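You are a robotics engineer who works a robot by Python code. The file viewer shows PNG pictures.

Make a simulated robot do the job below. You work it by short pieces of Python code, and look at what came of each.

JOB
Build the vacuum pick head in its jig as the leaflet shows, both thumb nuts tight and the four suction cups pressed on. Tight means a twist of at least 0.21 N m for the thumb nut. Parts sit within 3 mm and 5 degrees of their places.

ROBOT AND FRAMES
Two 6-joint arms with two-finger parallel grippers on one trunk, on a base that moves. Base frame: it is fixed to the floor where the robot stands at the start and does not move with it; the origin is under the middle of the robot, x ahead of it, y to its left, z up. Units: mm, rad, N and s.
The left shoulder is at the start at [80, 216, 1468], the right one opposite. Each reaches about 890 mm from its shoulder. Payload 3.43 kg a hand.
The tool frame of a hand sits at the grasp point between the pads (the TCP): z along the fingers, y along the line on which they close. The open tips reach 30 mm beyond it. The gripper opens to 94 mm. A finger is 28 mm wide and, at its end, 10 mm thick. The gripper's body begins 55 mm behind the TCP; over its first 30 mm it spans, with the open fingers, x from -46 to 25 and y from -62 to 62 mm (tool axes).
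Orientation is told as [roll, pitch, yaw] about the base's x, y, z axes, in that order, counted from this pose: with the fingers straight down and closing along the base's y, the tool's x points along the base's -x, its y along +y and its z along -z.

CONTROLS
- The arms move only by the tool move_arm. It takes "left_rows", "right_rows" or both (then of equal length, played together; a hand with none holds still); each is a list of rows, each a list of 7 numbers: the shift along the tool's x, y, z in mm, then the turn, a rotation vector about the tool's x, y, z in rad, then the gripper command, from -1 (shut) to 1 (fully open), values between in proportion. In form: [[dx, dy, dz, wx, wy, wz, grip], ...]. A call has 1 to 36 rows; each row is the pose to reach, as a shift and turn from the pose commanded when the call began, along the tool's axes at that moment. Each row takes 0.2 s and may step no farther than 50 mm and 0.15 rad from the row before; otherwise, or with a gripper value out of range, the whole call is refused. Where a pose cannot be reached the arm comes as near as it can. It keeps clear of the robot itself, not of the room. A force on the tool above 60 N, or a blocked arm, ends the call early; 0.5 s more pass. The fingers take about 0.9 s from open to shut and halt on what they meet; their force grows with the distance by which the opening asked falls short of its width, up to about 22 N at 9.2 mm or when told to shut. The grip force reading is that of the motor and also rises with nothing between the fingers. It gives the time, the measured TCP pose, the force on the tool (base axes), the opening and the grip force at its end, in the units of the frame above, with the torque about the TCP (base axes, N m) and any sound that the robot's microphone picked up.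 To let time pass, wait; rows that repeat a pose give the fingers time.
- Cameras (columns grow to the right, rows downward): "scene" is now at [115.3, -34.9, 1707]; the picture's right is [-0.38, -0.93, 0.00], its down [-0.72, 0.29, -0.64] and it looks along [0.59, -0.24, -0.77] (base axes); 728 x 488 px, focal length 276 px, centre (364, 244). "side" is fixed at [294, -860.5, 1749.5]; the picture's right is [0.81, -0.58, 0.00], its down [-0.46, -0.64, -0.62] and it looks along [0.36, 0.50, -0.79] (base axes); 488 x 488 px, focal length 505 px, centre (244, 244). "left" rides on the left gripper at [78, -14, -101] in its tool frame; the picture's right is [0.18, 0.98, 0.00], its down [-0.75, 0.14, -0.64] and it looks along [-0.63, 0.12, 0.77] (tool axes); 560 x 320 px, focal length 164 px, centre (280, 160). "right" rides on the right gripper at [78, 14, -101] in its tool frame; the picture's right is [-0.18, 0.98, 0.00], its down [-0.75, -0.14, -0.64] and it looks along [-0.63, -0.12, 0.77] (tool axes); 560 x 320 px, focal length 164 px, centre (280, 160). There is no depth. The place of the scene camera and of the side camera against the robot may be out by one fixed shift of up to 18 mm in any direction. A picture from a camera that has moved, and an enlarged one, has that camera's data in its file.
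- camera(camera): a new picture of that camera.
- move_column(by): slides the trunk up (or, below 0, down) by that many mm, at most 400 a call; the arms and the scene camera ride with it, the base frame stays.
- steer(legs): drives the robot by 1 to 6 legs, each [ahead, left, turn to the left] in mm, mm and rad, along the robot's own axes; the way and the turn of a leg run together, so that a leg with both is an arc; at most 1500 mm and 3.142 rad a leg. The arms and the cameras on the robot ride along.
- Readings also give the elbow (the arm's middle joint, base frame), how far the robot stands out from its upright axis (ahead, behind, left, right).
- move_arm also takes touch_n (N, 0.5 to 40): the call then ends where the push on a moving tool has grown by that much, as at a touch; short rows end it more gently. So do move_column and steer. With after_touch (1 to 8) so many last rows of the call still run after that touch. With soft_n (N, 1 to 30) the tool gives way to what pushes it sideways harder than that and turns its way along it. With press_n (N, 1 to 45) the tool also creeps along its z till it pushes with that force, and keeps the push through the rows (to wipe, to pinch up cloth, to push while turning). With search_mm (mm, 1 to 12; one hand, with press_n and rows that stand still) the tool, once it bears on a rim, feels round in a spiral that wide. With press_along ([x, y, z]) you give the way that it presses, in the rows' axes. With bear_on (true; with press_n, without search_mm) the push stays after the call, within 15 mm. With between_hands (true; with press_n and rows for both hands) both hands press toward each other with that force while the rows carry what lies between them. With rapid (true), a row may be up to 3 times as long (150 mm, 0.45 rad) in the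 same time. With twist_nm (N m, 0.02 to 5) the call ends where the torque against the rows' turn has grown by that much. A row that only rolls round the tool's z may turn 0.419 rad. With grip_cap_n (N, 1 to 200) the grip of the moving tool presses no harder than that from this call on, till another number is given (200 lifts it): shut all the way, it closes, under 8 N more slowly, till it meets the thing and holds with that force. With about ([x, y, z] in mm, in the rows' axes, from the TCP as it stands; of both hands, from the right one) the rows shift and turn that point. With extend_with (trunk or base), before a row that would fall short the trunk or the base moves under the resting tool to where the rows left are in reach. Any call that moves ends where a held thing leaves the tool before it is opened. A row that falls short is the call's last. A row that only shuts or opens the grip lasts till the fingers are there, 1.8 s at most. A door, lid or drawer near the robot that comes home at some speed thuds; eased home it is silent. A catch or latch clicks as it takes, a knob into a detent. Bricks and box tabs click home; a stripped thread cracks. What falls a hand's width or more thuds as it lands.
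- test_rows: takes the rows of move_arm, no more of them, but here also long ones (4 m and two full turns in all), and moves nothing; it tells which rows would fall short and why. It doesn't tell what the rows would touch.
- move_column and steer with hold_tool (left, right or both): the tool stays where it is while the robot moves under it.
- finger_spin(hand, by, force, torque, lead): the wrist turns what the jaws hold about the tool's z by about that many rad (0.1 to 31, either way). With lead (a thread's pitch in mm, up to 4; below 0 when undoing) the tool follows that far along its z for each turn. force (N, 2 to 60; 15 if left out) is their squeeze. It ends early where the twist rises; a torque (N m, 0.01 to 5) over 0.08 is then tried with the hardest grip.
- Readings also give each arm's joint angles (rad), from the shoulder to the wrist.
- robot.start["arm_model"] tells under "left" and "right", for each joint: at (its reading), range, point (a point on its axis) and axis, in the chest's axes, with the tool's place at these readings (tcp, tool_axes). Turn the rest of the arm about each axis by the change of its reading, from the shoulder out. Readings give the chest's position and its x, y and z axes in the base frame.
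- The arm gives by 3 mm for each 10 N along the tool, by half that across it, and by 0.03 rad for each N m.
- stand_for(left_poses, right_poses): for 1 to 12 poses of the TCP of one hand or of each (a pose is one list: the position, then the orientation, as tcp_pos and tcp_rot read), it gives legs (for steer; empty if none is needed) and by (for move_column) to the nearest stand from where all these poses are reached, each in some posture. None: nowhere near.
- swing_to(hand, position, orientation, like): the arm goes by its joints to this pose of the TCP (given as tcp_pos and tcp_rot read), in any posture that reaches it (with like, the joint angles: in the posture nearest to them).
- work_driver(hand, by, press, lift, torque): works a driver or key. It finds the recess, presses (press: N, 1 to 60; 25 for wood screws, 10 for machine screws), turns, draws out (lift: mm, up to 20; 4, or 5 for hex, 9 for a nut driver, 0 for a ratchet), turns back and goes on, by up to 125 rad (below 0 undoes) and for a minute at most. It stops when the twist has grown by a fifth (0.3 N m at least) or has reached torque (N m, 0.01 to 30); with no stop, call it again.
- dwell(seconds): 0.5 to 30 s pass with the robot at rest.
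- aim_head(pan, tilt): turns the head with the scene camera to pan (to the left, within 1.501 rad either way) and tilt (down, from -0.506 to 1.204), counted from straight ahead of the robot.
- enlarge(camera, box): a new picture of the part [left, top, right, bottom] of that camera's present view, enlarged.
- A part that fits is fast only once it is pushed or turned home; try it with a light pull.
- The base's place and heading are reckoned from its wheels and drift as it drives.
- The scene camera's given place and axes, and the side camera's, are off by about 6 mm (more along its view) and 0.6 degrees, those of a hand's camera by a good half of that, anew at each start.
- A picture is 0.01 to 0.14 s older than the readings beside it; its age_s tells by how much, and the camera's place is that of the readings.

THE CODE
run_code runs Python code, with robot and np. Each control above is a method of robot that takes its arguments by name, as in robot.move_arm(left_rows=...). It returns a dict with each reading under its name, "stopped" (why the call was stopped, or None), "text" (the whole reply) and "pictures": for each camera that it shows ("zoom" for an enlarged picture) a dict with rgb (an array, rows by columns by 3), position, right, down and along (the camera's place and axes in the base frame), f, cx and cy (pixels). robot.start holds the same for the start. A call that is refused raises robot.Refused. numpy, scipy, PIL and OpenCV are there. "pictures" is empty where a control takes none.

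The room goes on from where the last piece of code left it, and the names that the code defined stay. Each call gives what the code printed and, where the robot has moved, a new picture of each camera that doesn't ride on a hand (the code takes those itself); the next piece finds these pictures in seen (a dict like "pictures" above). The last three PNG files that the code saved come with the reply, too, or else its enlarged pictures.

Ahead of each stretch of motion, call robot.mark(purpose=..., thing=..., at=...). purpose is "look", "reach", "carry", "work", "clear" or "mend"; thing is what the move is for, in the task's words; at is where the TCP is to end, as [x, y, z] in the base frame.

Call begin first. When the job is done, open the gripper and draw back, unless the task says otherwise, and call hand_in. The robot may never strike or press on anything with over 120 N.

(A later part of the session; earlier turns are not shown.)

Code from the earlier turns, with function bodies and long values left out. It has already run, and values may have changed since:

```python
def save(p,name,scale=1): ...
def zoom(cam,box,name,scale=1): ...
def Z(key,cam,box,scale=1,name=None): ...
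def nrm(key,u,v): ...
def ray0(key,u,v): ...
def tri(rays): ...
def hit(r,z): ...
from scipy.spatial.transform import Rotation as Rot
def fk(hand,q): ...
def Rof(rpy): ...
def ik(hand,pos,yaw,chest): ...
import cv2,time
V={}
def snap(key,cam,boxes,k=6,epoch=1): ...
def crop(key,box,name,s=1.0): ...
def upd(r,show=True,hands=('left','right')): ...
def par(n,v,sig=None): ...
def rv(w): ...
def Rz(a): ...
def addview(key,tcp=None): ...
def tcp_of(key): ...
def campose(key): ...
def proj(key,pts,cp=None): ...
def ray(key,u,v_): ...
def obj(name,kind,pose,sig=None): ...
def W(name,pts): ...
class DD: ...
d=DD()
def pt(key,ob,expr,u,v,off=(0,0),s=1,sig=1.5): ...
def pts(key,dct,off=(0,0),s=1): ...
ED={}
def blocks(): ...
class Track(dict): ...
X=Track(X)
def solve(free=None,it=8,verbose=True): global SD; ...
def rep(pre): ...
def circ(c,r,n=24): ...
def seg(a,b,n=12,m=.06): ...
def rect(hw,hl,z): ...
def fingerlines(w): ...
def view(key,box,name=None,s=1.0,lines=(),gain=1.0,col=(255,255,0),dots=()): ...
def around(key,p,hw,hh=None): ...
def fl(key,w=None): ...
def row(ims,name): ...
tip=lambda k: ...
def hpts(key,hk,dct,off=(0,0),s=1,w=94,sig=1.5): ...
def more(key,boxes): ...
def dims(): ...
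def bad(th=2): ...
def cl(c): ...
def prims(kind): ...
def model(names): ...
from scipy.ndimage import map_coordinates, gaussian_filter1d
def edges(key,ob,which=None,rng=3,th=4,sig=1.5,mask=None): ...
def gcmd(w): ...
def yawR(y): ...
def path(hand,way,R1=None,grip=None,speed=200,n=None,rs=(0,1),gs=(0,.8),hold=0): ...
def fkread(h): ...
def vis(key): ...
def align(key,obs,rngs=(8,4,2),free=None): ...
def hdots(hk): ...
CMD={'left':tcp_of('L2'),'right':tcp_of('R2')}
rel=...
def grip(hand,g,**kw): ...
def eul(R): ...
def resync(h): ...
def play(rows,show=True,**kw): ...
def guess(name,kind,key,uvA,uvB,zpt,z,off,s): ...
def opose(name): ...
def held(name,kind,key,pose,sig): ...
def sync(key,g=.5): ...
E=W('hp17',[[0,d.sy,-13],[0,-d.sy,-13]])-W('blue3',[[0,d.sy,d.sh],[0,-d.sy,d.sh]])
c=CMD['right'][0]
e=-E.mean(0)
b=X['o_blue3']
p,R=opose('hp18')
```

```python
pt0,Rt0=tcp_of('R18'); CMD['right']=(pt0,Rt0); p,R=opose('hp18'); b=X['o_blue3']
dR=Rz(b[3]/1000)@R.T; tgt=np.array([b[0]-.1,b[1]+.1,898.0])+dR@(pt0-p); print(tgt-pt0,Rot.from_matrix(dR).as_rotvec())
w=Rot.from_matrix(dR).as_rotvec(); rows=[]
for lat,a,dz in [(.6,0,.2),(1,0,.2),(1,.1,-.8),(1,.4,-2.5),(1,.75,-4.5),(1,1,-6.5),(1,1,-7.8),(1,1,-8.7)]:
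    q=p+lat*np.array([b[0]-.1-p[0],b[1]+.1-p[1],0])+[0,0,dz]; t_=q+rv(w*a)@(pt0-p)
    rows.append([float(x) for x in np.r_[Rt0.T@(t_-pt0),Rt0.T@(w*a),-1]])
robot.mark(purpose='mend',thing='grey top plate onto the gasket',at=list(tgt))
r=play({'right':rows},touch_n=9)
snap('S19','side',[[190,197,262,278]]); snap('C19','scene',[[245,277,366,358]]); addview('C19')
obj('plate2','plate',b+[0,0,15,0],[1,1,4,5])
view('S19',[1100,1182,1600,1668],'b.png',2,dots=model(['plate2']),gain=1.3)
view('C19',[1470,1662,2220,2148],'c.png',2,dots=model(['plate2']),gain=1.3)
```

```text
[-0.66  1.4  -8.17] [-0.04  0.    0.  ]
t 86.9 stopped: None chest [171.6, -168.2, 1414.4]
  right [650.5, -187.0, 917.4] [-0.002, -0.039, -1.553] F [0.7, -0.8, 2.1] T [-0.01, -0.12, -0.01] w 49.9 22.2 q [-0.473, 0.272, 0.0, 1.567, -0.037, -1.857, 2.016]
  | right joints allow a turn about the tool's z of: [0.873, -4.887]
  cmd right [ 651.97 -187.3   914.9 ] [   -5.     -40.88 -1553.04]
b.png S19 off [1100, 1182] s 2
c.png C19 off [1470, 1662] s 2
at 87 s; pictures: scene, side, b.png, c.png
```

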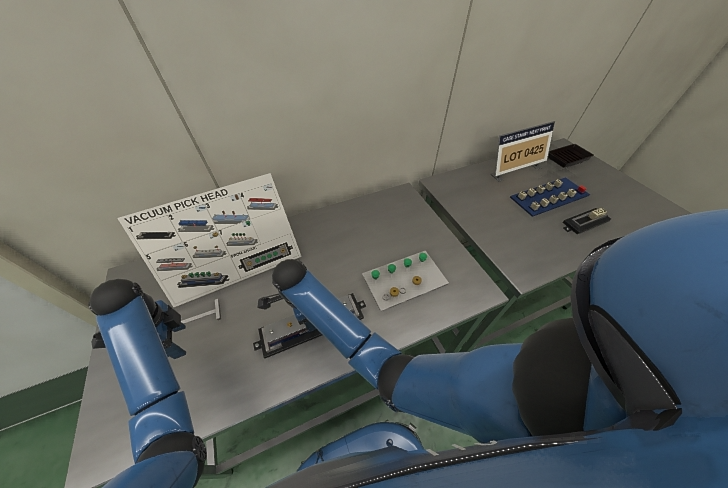

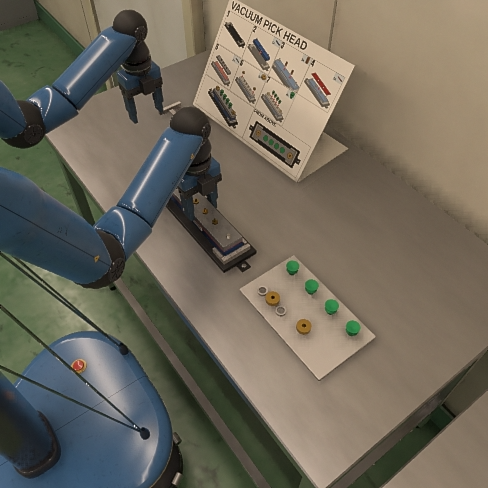

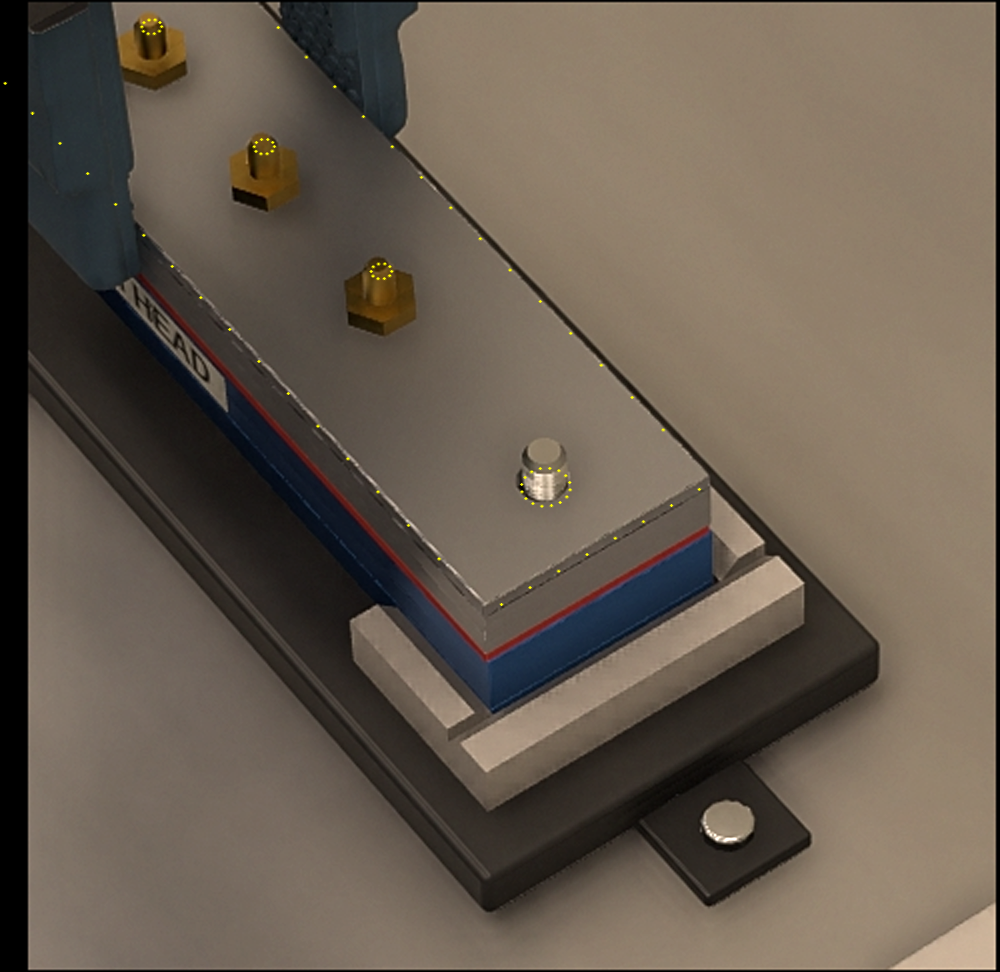

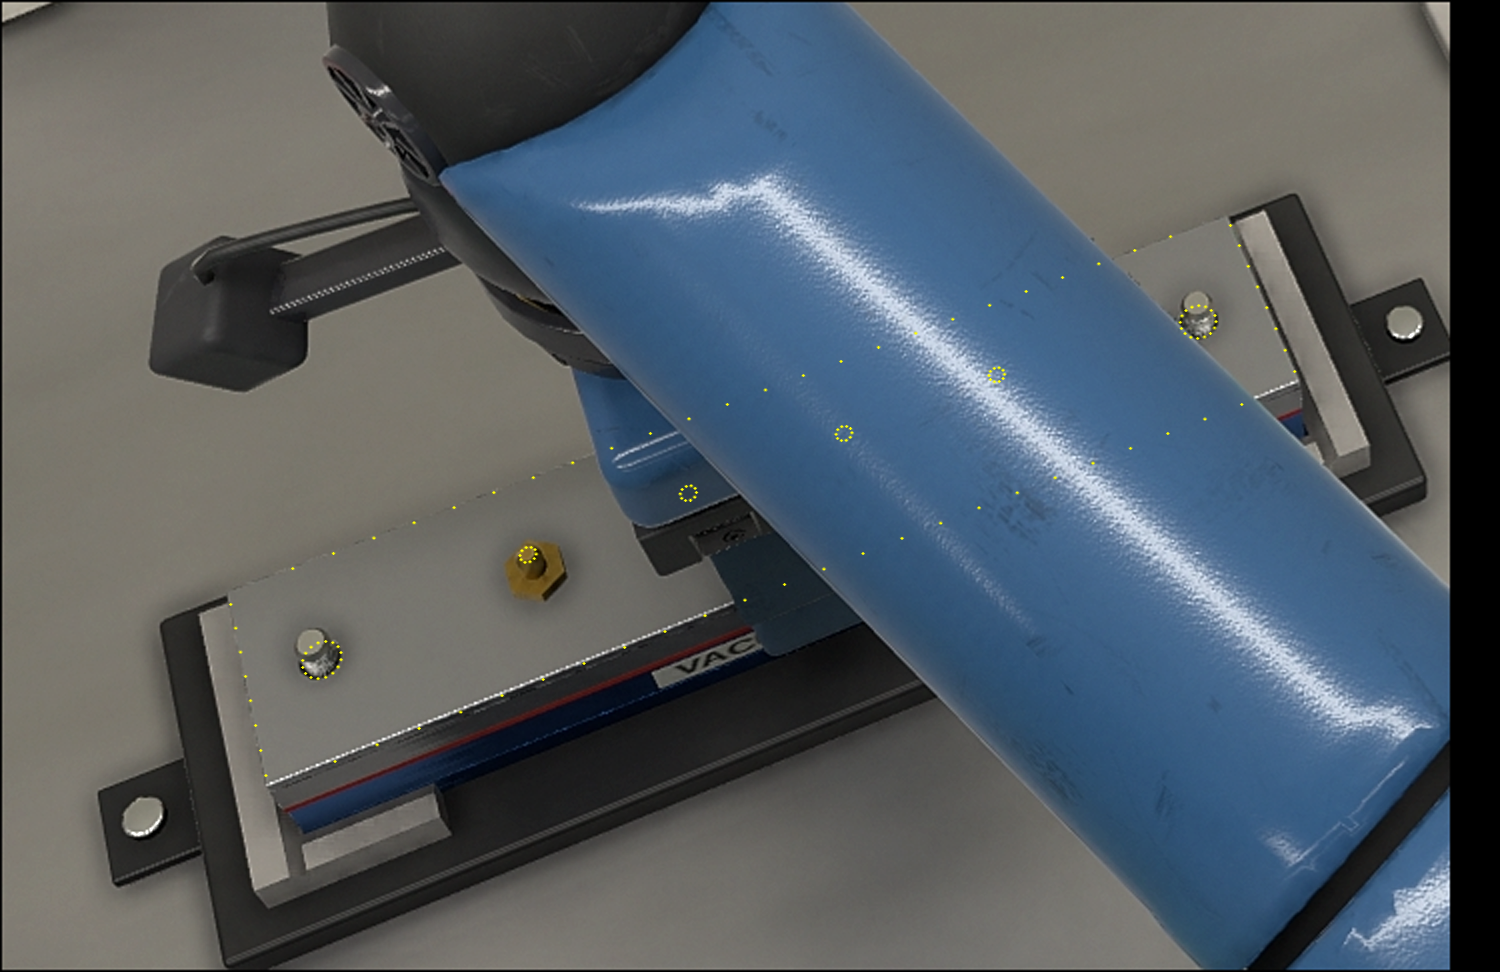

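```python
def flats(key,ob):
    c,Rm=opose(ob); a=np.radians(np.arange(0,360,2.)); rr=np.arange(12.5,17,.05)
    Pw=c+np.stack([np.outer(np.cos(a),rr),np.outer(np.sin(a),rr),np.zeros((len(a),len(rr)))],-1)@Rm.T; q=(proj(key,Pw)-.5).astype(np.float32)
    pr=cv2.remap(V[key]['img'],q[...,0],q[...,1],cv2.INTER_LINEAR).astype(float); g=np.linalg.norm(gaussian_filter1d(pr,3,axis=1,order=1),axis=2)
    r_=rr[g.argmax(1)]; tc=Rm.T@(campose(key)[0]-c); m=(np.cos(a)*tc[0]+np.sin(a)*tc[1]<0)&(abs(r_-14.7)<.7)
    A=np.stack([np.ones_like(a),np.cos(a),np.sin(a),np.cos(12*a),np.sin(12*a)],1); s=np.linalg.lstsq(A[m],r_[m],rcond=None)[0]
    return (np.degrees(np.arctan2(s[4],s[3]))/12+15)%30,np.hypot(s[3],s[4]),s[0]
for k,o in(('R9','nutA'),('R4','nutA'),('S0','nutA'),('R11','nutB'),('R9','nutB'),('S0','nutB')): print(k,o,flats(k,o))
for uv9,uv4 in(((765,335),(1005,222)),((453,409),(978,534))):
    print('ring',tri([ray('R9',480+uv9[0]/1.2,uv9[1]/1.2),ray('R4',600+uv4[0]/1.2,uv4[1]/1.2)]))
fa=flats('R11','nutB')[0]; cand=np.radians(fa+30*np.arange(-6,7)+90); yB=cand[np.argmin(abs(cand-1.5))]; print(yB)
c=CMD['right'][0]; n=X['o_nutB']
robot.mark(purpose='clear',thing='grey top plate',at=[c[0],c[1],950])
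grip('right',gcmd(62))
robot.mark(purpose='reach',thing='first thumb nut',at=[n[0],n[1],n[2]+18.5])
rows=path('right',[[c[0],c[1],960],[660,-280,958],[n[0],n[1],952],[n[0],n[1],n[2]+38]],yawR(yB),gcmd(44),n=36,rs=(.1,1),gs=(.4,.8))
print(np.abs(np.diff(np.array(rows),axis=0)).max(0),rows[-1])
t=robot.test_rows(right_rows=rows)['text'];print(t)
p0,Rc=CMD['right']
for q in rows[:16]: print(p0+Rc@np.array(q[:3]),round(q[5],2))
```

```text
R9 nutA (np.float64(5.164713969062518), np.float64(0.19694624976300576), np.float64(14.688756090895517))
R4 nutA (np.float64(4.683619888423054), np.float64(0.20307686709947728), np.float64(14.790974632362543))
S0 nutA (np.float64(5.124924460298898), np.float64(0.19754486490654175), np.float64(14.695756106787123))
R11 nutB (np.float64(3.8055352995764196), np.float64(0.20647170430581466), np.float64(14.667802177165864))
R9 nutB (np.float64(3.8483908730513807), np.float64(0.2063812499536066), np.float64(14.681515665404854))
S0 nutB (np.float64(3.291965486885829), np.float64(0.1982487152882193), np.float64(14.663896927690118))
ring (array([ 646.17, -428.17,  863.92]), [0.3702980178620976, 0.37029801786230016])
ring (array([ 646.74, -487.38,  865.55]), [0.43599944729517043, 0.4359994472948802])
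1.6372154475733738
t 88.2 stopped: None chest [171.9, -167.9, 1414.3]
  right [651.0, -186.9, 917.1] [-0.004, -0.039, -1.553] F [-0.4, 0.8, -0.2] T [-0.01, -0.03, -0.01] w 62.1 0.1 q [-0.471, 0.274, 0.0, 1.566, -0.037, -1.857, 2.016]
  | left_mean force: [0.04, -0.08, 0.21]
  | right_mean force: [0.03, -0.11, -0.83]
  | right joints allow a turn about the tool's z of: [0.873, -4.887]
  cmd right [ 651.97 -187.3   914.9 ] [   -5.     -40.88 -1553.04]
[16.75  0.89  7.54  0.    0.    0.14  0.03] [-358.0391349050389, 1.1198391517018536, 18.781638047800612, 0.06302666143660735, 0.009267641114957332, 3.09218592686675, -0.06382978723404253]
right hand would fall short: row 20, 21, 22, 23, 24, 25, 26, 27, 28, 29, 30, 31, 32, 33, 34, 35, 36 (row 20: joint 5, 6 at its end (1 is at the shoulder); short by 13.0 mm and 0.122 rad; another posture of the arm reaches the last pose; with extend_with the robot looks for a place from which the rows are in reach)
[ 651.97 -187.31  915.81] 0.0
[ 651.98 -187.38  918.49] 0.0
[ 652.01 -187.69  922.82] 0.0
[ 652.08 -188.59  928.64] 0.0
[ 652.26 -190.6   935.69] 0.02
[ 652.6  -194.57  943.4 ] 0.05
[ 653.19 -201.35  950.59] 0.1
[ 654.03 -211.02  955.83] 0.16
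[ 655.04 -222.76  958.53] 0.23
[ 656.16 -235.75  958.95] 0.31
[ 657.1  -249.59  958.65] 0.41
[ 657.8  -264.18  958.33] 0.52
[ 658.35 -279.39  958.  ] 0.63
[ 658.77 -295.13  957.65] 0.75
[ 659.1  -311.28  957.28] 0.88
[ 659.34 -327.75  956.92] 1.01
at 88 s; pictures: scene, side
```

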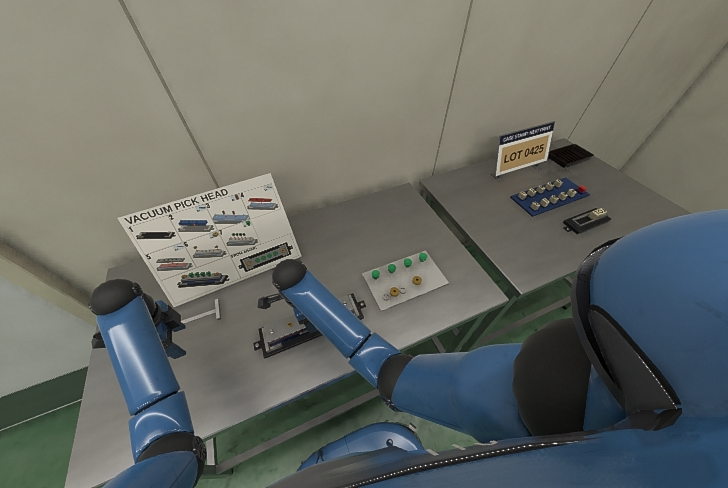

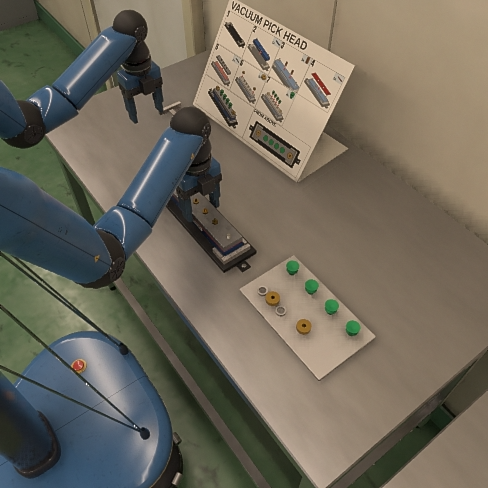

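```python
yB=np.radians(63.7)
rows=path('right',[[c[0],c[1],962],[660,-280,958],[n[0],n[1],952],[n[0],n[1],n[2]+38]],yawR(yB),gcmd(44),n=31,rs=(.1,1),gs=(.4,.8))
t=robot.test_rows(right_rows=rows)['text'];print(t)
if 'short' not in t:
    play({'right':rows})
    snap('R20','right',[[100,20,460,190]],k=4); addview('R20'); align('R20',['nutB','cup3','cup4'],(10,5,3,2))
    print(tcp_of('R20')[0],eul(tcp_of('R20')[1]),rel('R20','nutB')[0])
    snap('S20','side',[[148,160,262,278]]); snap('C20','scene',[[250,280,370,361]]); addview('C20')
    for rng in(4,2):
        edges('C20','jig',rng=rng,mask=lambda P3,uv:P3[2]>870 and(P3[0]<625 or abs(P3[1]+188)>134)); solve(['v_C20'])
    obj('plate2','plate',np.r_[b+[0,0,15.5,0],0,0],[2,2,4,10,10,10])
    for rng in(4,3,2): edges('C20','plate2',rng=rng);edges('S20','plate2',rng=rng); solve(['o_plate2'])
    print(X['o_plate2'])
    view('R20',[400,80,1840,760],'a.png',1.1,dots=model(['nutA','nutB','cup2','cup3','cup4']),gain=1.3)
    view('S20',[888,960,1572,1668],'b.png',1.8,dots=model(['plate2']),gain=1.3)
    view('C20',[1500,1680,2220,2166],'c.png',2,dots=model(['plate2']),gain=1.3)
```

```text
every row is in reach
t 94.6 stopped: None chest [171.7, -168.0, 1414.3]
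  right [659.0, -545.2, 910.7] [0.002, 0.001, 1.111] F [0.1, 0.4, 0.0] T [-0.02, 0.03, 0.0] w 43.9 0.0 q [0.38, 0.243, 0.0, 1.588, 0.0, -1.834, -1.491]
  | right joints allow a turn about the tool's z of: [4.363, -1.396]
  cmd right [ 659.36 -545.73  910.76] [   0.      0.   1111.77]
rms 0.3133024019609078 131
R20 {'nutB': 74, 'cup3': 0, 'cup4': 57} [array([-0.33, -0.  ,  0.66,  0.19,  0.06, -1.04])]
[ 659.22 -545.9   911.48] [   1.86    0.28 1109.27] [-0.22 -0.13 38.72]
rms 0.03982417152881816 40
rms 0.03913395903411445 40
rms 0.6032064411863853 258
rms 0.48600301960659964 263
rms 0.3752734236829994 239
[ 651.53 -187.86  900.85   17.56   -0.54   -0.12]
a.png R20 off [400, 80] s 1.1
b.png S20 off [888, 960] s 1.8
c.png C20 off [1500, 1680] s 2
at 95 s; pictures: scene, side, a.png, b.png, c.png
```

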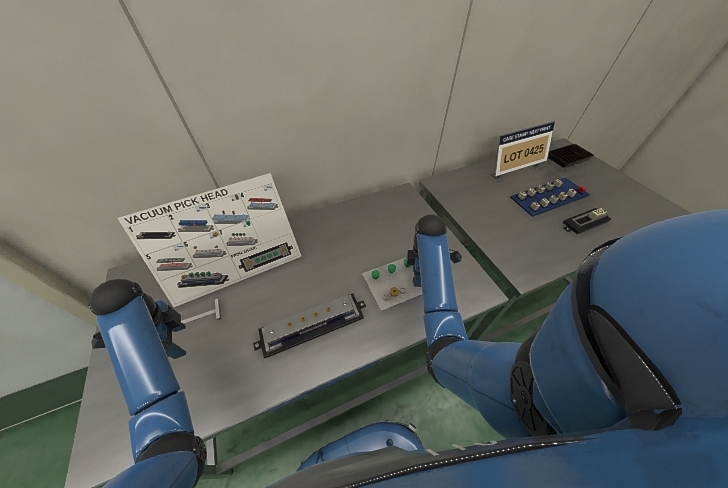

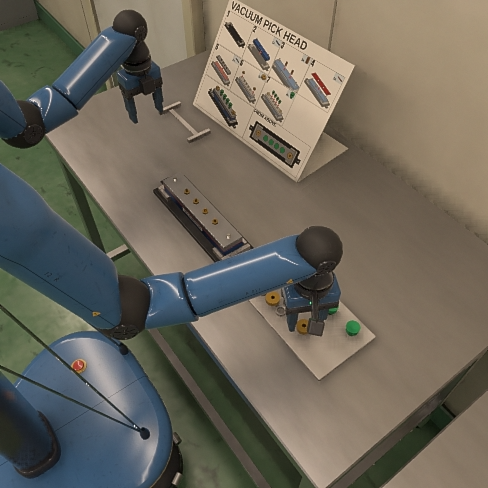

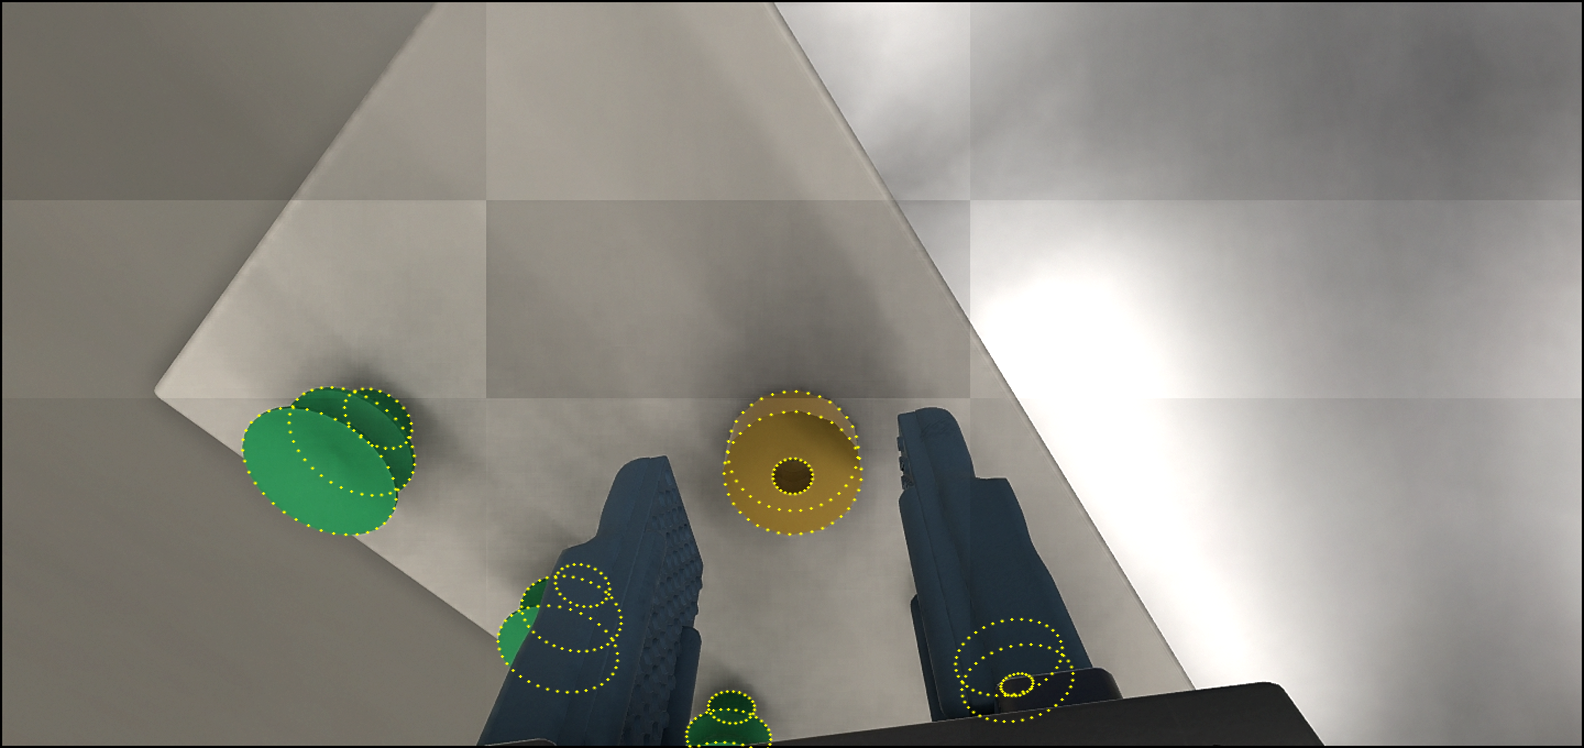

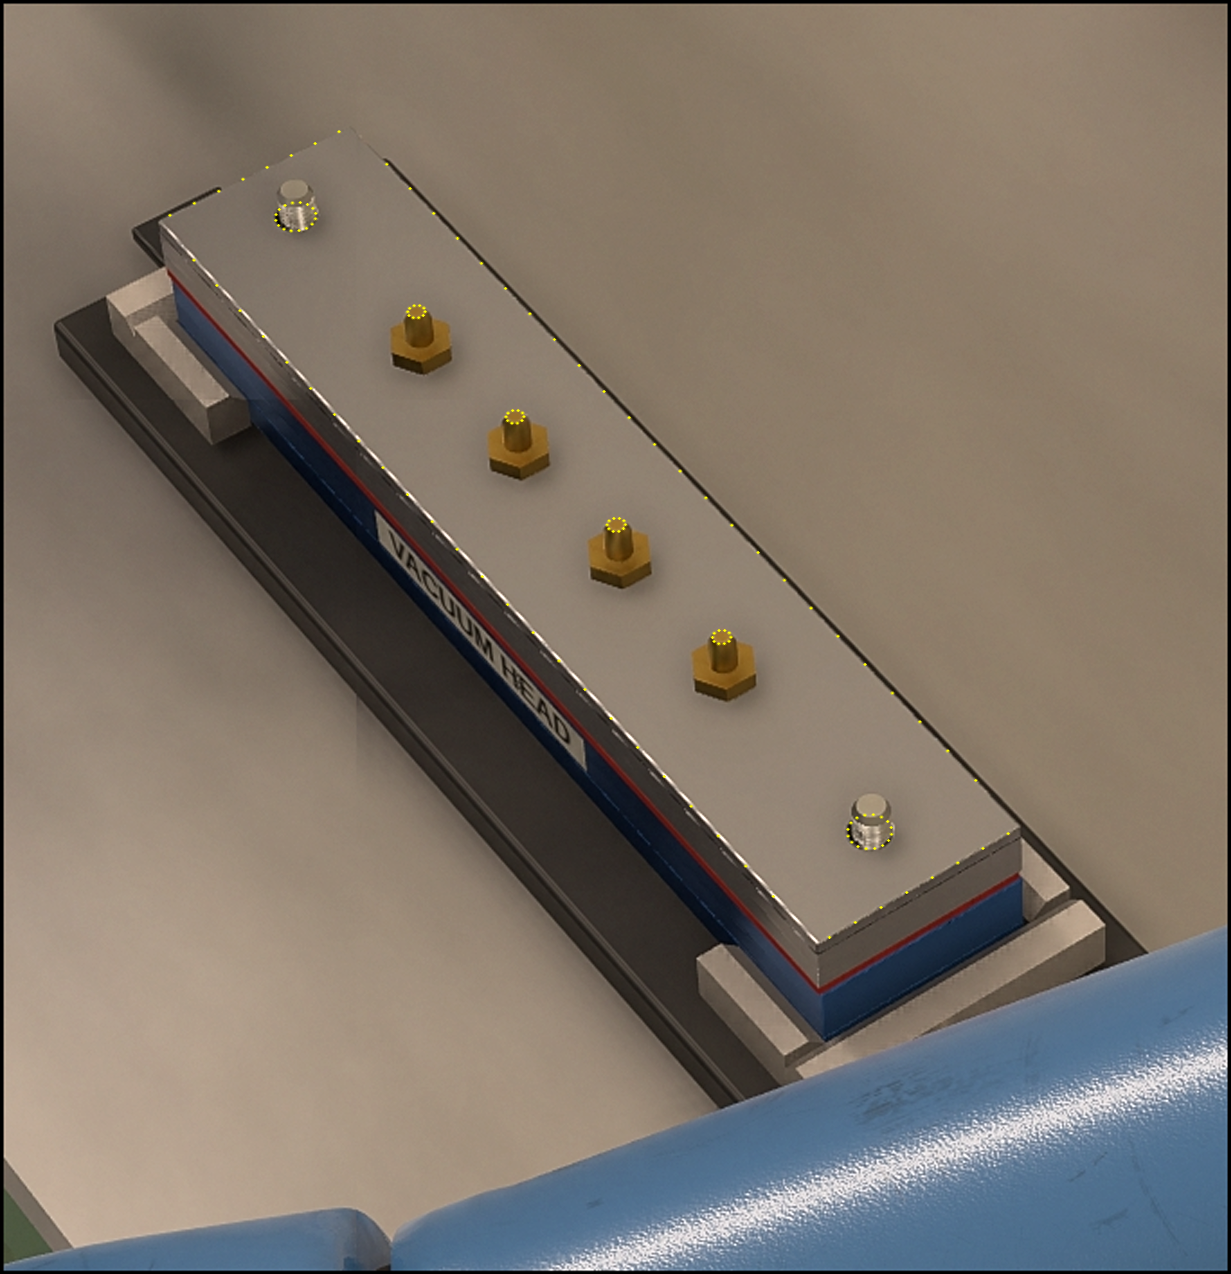

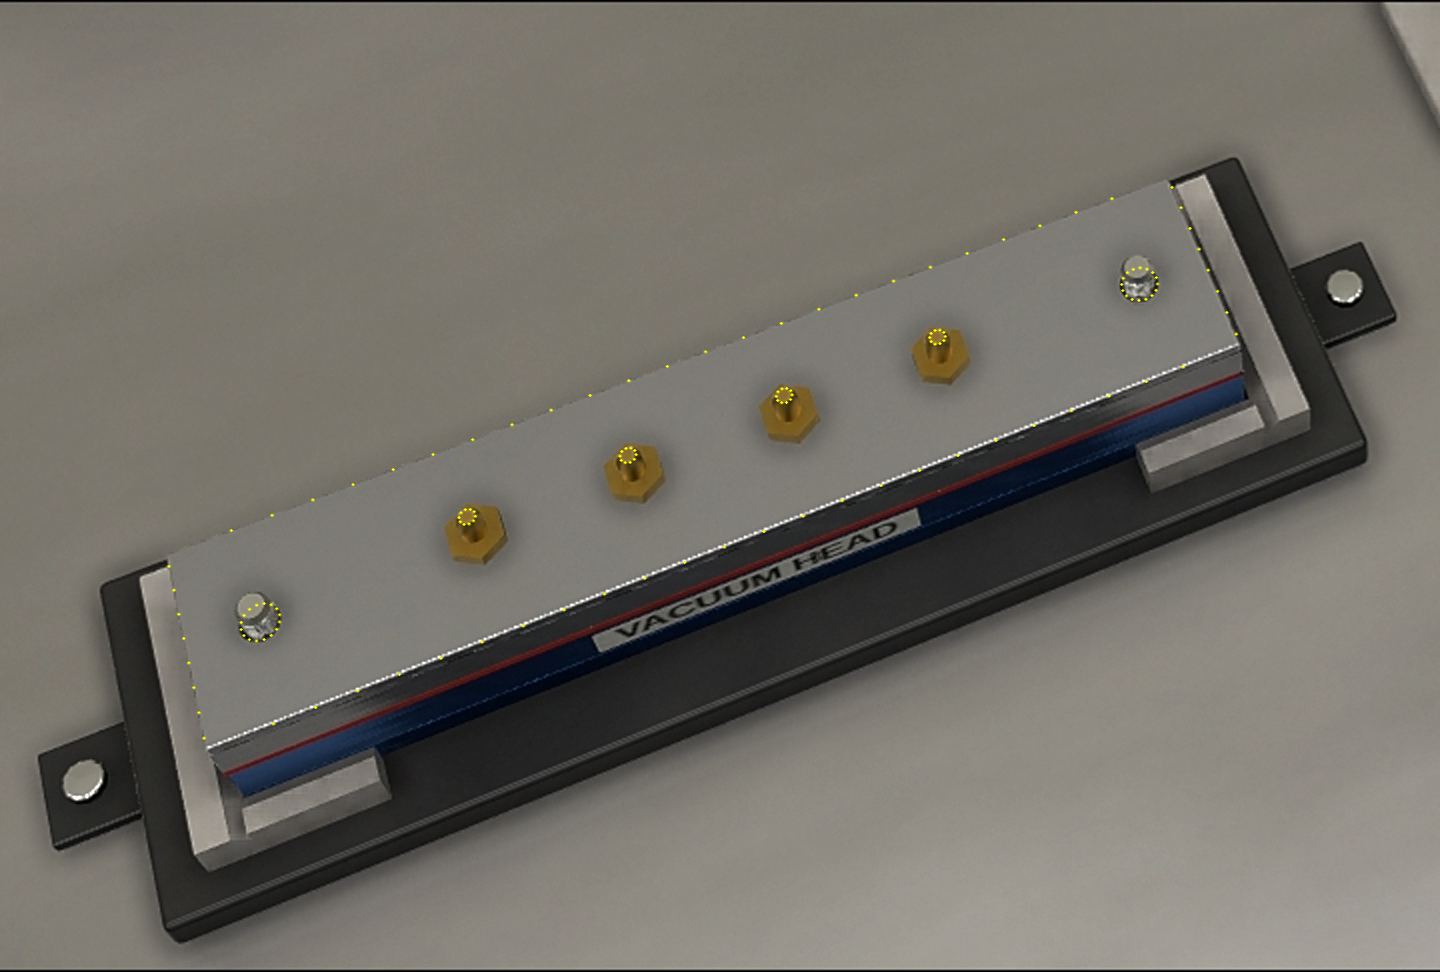

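```python
cR=W('blue3',[-d.hw,-d.hl,0])
def ticks(c,zs): return [np.array([c+[0,0,z],c+[-2,1.2,z]]) for z in zs]
row([view('S20',around('S20',cR+[0,0,10],40,60),s=8,gain=1.8,lines=ticks(cR,[0,5,10,15,20])),
     view('S17',around('S17',cR+[0,0,20],40,60),s=8,gain=1.8,lines=ticks(cR,range(0,50,5))),
     view('S0',around('S0',W('plate',[-d.phw,d.phl,-5]),30,60),s=8,gain=1.8,lines=ticks(W('plate',[-d.phw,d.phl,0]),[0,-5,-10,-15]))],'a.png')
cL=W('plate',[d.phw,d.phl,0]); cF=W('plate',[-d.phw,d.phl,0])
row([view('L2',around('L2',W('plate',[0,d.phl,-5]),60,80),s=5,gain=1.8,lines=ticks(cL,[0,-5,-10,-15])+ticks(cF,[0,-5,-10,-15])),
     view('S20',around('S20',W('blue3',[-d.hw,d.hl,8]),50,50),s=8,gain=1.8,lines=ticks(W('blue3',[-d.hw,d.hl,0]),[0,5,10,15,20]))],'b.png')
```

```text
at 95 s; pictures: a.png, b.png
```

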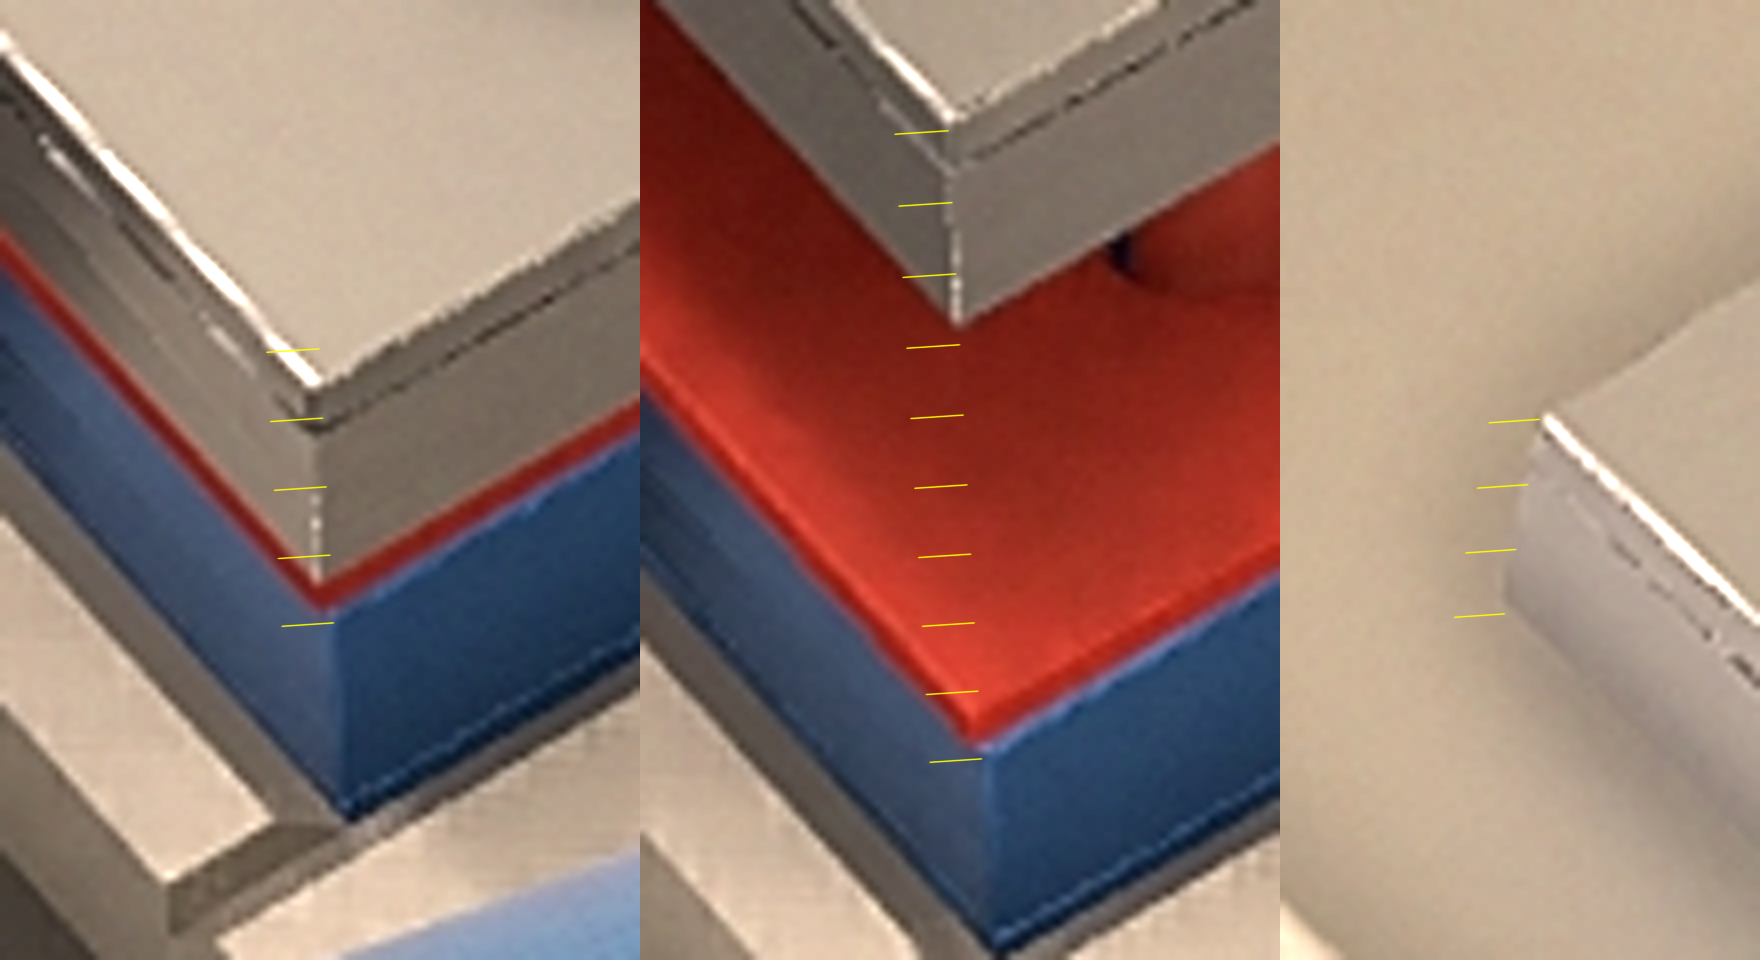

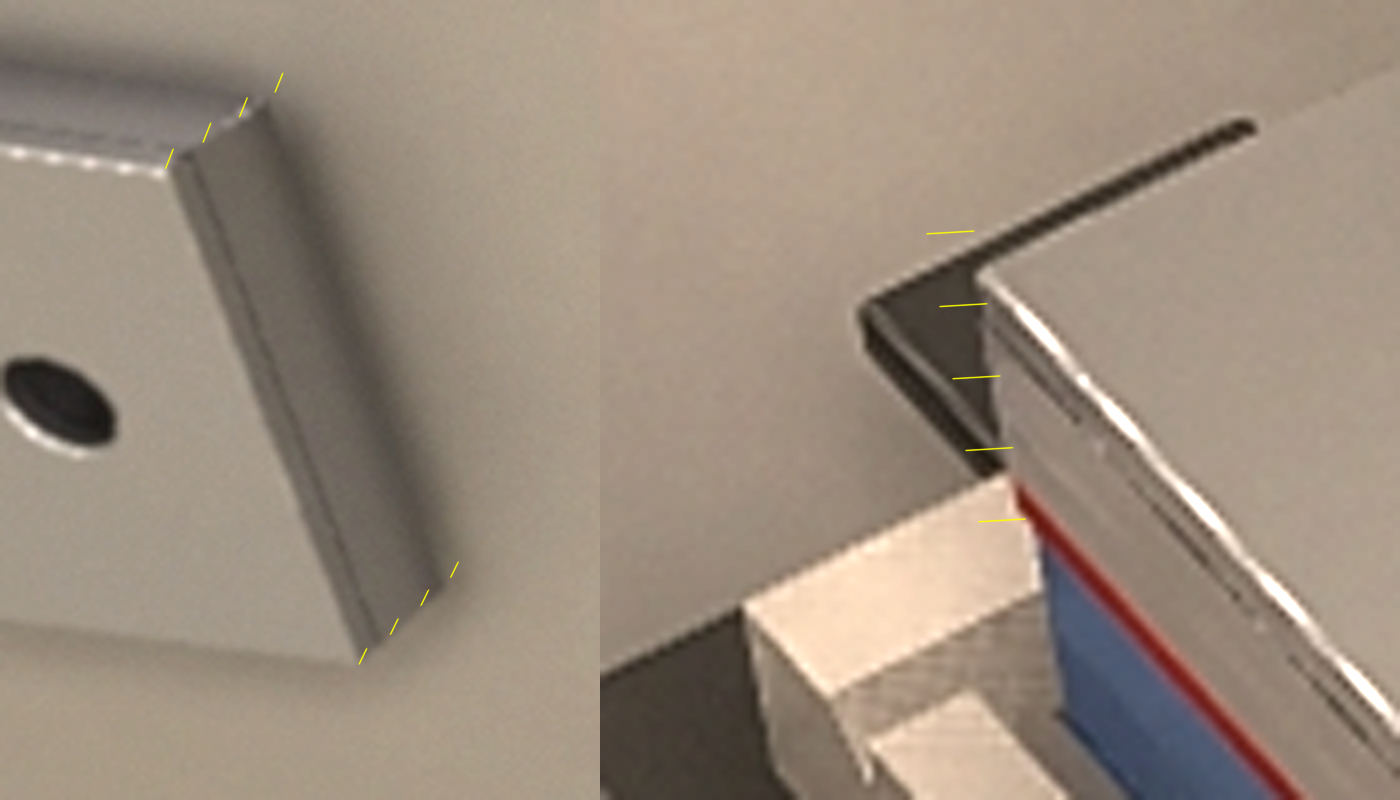

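```python
_prims=prims
def prims(kind):
    if kind=='stud': return [circ([0,0,0],d.rst,16)]
    return _prims(kind)
obj('studL','stud',W('blue3',[0,d.sy,d.sh+.5]),[2,2,2]); obj('studR','stud',W('blue3',[0,-d.sy,d.sh+.5]),[2,2,2])
pts('C20',dict(boltL=(82.5,779.5),boltR=(1344.5,287),eLF=(195,853),eLB=(139,577),eRB=(1205,176),eRF=(1309,411)),(1500,1680),2)
pt('S20','studL','[0,0,0]',294,189.5,(888,960),1.8,.7); pt('S20','studR','[0,0,0]',871.3,804,(888,960),1.8,.7)
pt('C20','studL','[0,0,0]',251,605,(1500,1680),2,.7); pt('C20','studR','[0,0,0]',1136,266,(1500,1680),2,.7)
edges('R10','studL',rng=4); edges('R10','studR',rng=4); edges('R12','studR',rng=4)
for rng in(2,): edges('C20','plate2',rng=rng);edges('S20','plate2',rng=rng)
solve(it=6); rep(('o_stud','o_plate2','o_blue3','m_r','o_nut')); print(W('blue3',[[0,d.sy,d.sh],[0,-d.sy,d.sh]]))
sync('R20'); n=X['o_nutB']; s=X['o_studL']
robot.mark(purpose='reach',thing='first thumb nut',at=[n[0],n[1],n[2]+18])
play({'right':path('right',[[n[0],n[1],n[2]+18]],yawR(yB),n=4)})
r=grip('right',-1)
if 26<r['right_grip_width']<32:
    robot.mark(purpose='carry',thing='first thumb nut onto the left stud',at=[s[0],s[1],s[2]+33])
    rows=path('right',[[n[0],n[1],945],[700,-400,958],[705,-170,962],[s[0],s[1],964],[s[0],s[1],s[2]+34+4]],n=24,hold=1)
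    t=robot.test_rows(right_rows=rows)['text'];print(t)
    if 'short' not in t:
        r=play({'right':rows})
        snap('R21','right',[[150,0,400,190]],k=6); addview('R21',CMD['right'])
        held('hn21','nut','R21',[0,0,-18,0,0,0],[2,2,2,1,20,20])
        align('R21',['hn21'],(10,5,2),free=['o_hn21'])
        m=vis('R21')
        for rng in(10,5,3): edges('R21','plate2',rng=rng,mask=lambda P3,uv:m(P3,uv) and P3[1]<-95); solve(['v_R21'])
        print(X['v_R21'],eul(tcp_of('R21')[1]),W('hn21',[[0,0,0],[0,0,-16]])-s)
        snap('S21','side',[[140,135,221,216]]); snap('C21','scene',[[215,280,336,361]]); addview('C21')
        view('R21',[900,0,2400,1140],'a.png',1,dots=model(['plate2','hn21','studL']),gain=1.3)
        row([view('S21',around('S21',s+[0,0,10],120),s=3,dots=model(['studL','hn21']),gain=1.5),view('C21',around('C21',s+[0,0,10],120),s=3,dots=model(['studL','hn21']),gain=1.5)],'b.png')
```

```text
rms 0.2772265327015161 11113
m_right [-2.77  0.2   1.63  0.24 -7.32  0.53] [0.17 0.08 0.35 0.77 0.62 0.54]
o_nutA [ 649.25 -459.    872.8 ] [0.15 0.15 0.36]
o_nutB [ 659.37 -545.69  872.67] [0.16 0.17 0.37]
o_blue3 [ 652.03 -187.89  883.4    18.99] [0.17 0.18 0.39 0.78]
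o_plate2 [ 651.39 -187.92  900.86   17.51   -0.65    0.  ] [0.2  0.23 0.43 1.16 1.48 4.78]
o_studL [650.   -80.06 908.75] [0.36 0.34 0.64]
o_studR [ 653.92 -295.69  908.82] [0.21 0.22 0.42]
[[ 649.98  -79.97  908.65]
 [ 654.08 -295.82  908.65]]
sync [-0.11 -0.09  0.6 ] [ 1.81  0.3  -2.22]
t 95.9 stopped: None chest [171.7, -168.0, 1414.3]
  right [659.5, -545.2, 890.6] [0.002, 0.001, 1.111] F [0.6, 1.0, 0.2] T [0.0, 0.02, -0.02] w 43.9 0.2 q [0.379, 0.236, 0.0, 1.532, 0.0, -1.772, -1.489]
  | right joints allow a turn about the tool's z of: [4.363, -1.396]
  cmd right [ 659.37 -545.69  890.67] [   0.      0.   1111.77]
t 96.8 stopped: None chest [171.7, -168.0, 1414.3]
  right [659.8, -545.1, 890.9] [-0.001, 0.0, 1.117] F [-0.9, 0.6, 1.1] T [-0.03, -0.01, 0.01] w 27.0 22.2 q [0.379, 0.234, 0.0, 1.536, 0.0, -1.768, -1.494]
  | left_mean force: [0.03, -0.12, 0.06]
  | right_mean force: [0.0, 0.02, 0.84]
  | right joints allow a turn about the tool's z of: [4.363, -1.396]
  cmd right [ 659.37 -545.69  890.67] [   0.      0.   1111.77]
every row is in reach
t 102.1 stopped: None chest [171.8, -167.9, 1414.3]
  right [647.6, -81.5, 945.4] [-0.001, 0.0, 1.117] F [-0.1, 0.5, -0.7] T [-0.02, 0.01, 0.0] w 27.0 22.2 q [-0.654, 0.424, 0.0, 1.426, -0.002, -1.85, -0.463]
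  | right joints allow a turn about the tool's z of: [3.316, -2.443]
  cmd right [650.   -80.06 946.75] [   0.      0.   1111.77]
rms 0.4009233236504874 54
R21 {'hn21': 54} [array([  0.01,   0.45, -18.23,   0.  ,  -2.44,   0.36])]
rms 0.6321946198992241 80
rms 0.5809421619725338 84
rms 0.5359487983598784 85
[-0.72  0.16 -1.82  0.67  0.13  0.38] [  -1.35   -0.34 1114.78] [[-2.06 -0.72 17.38]
 [-2.02 -0.7   1.38]]
a.png R21 off [900, 0] s 1
at 102 s; pictures: scene, side, a.png, b.png
```

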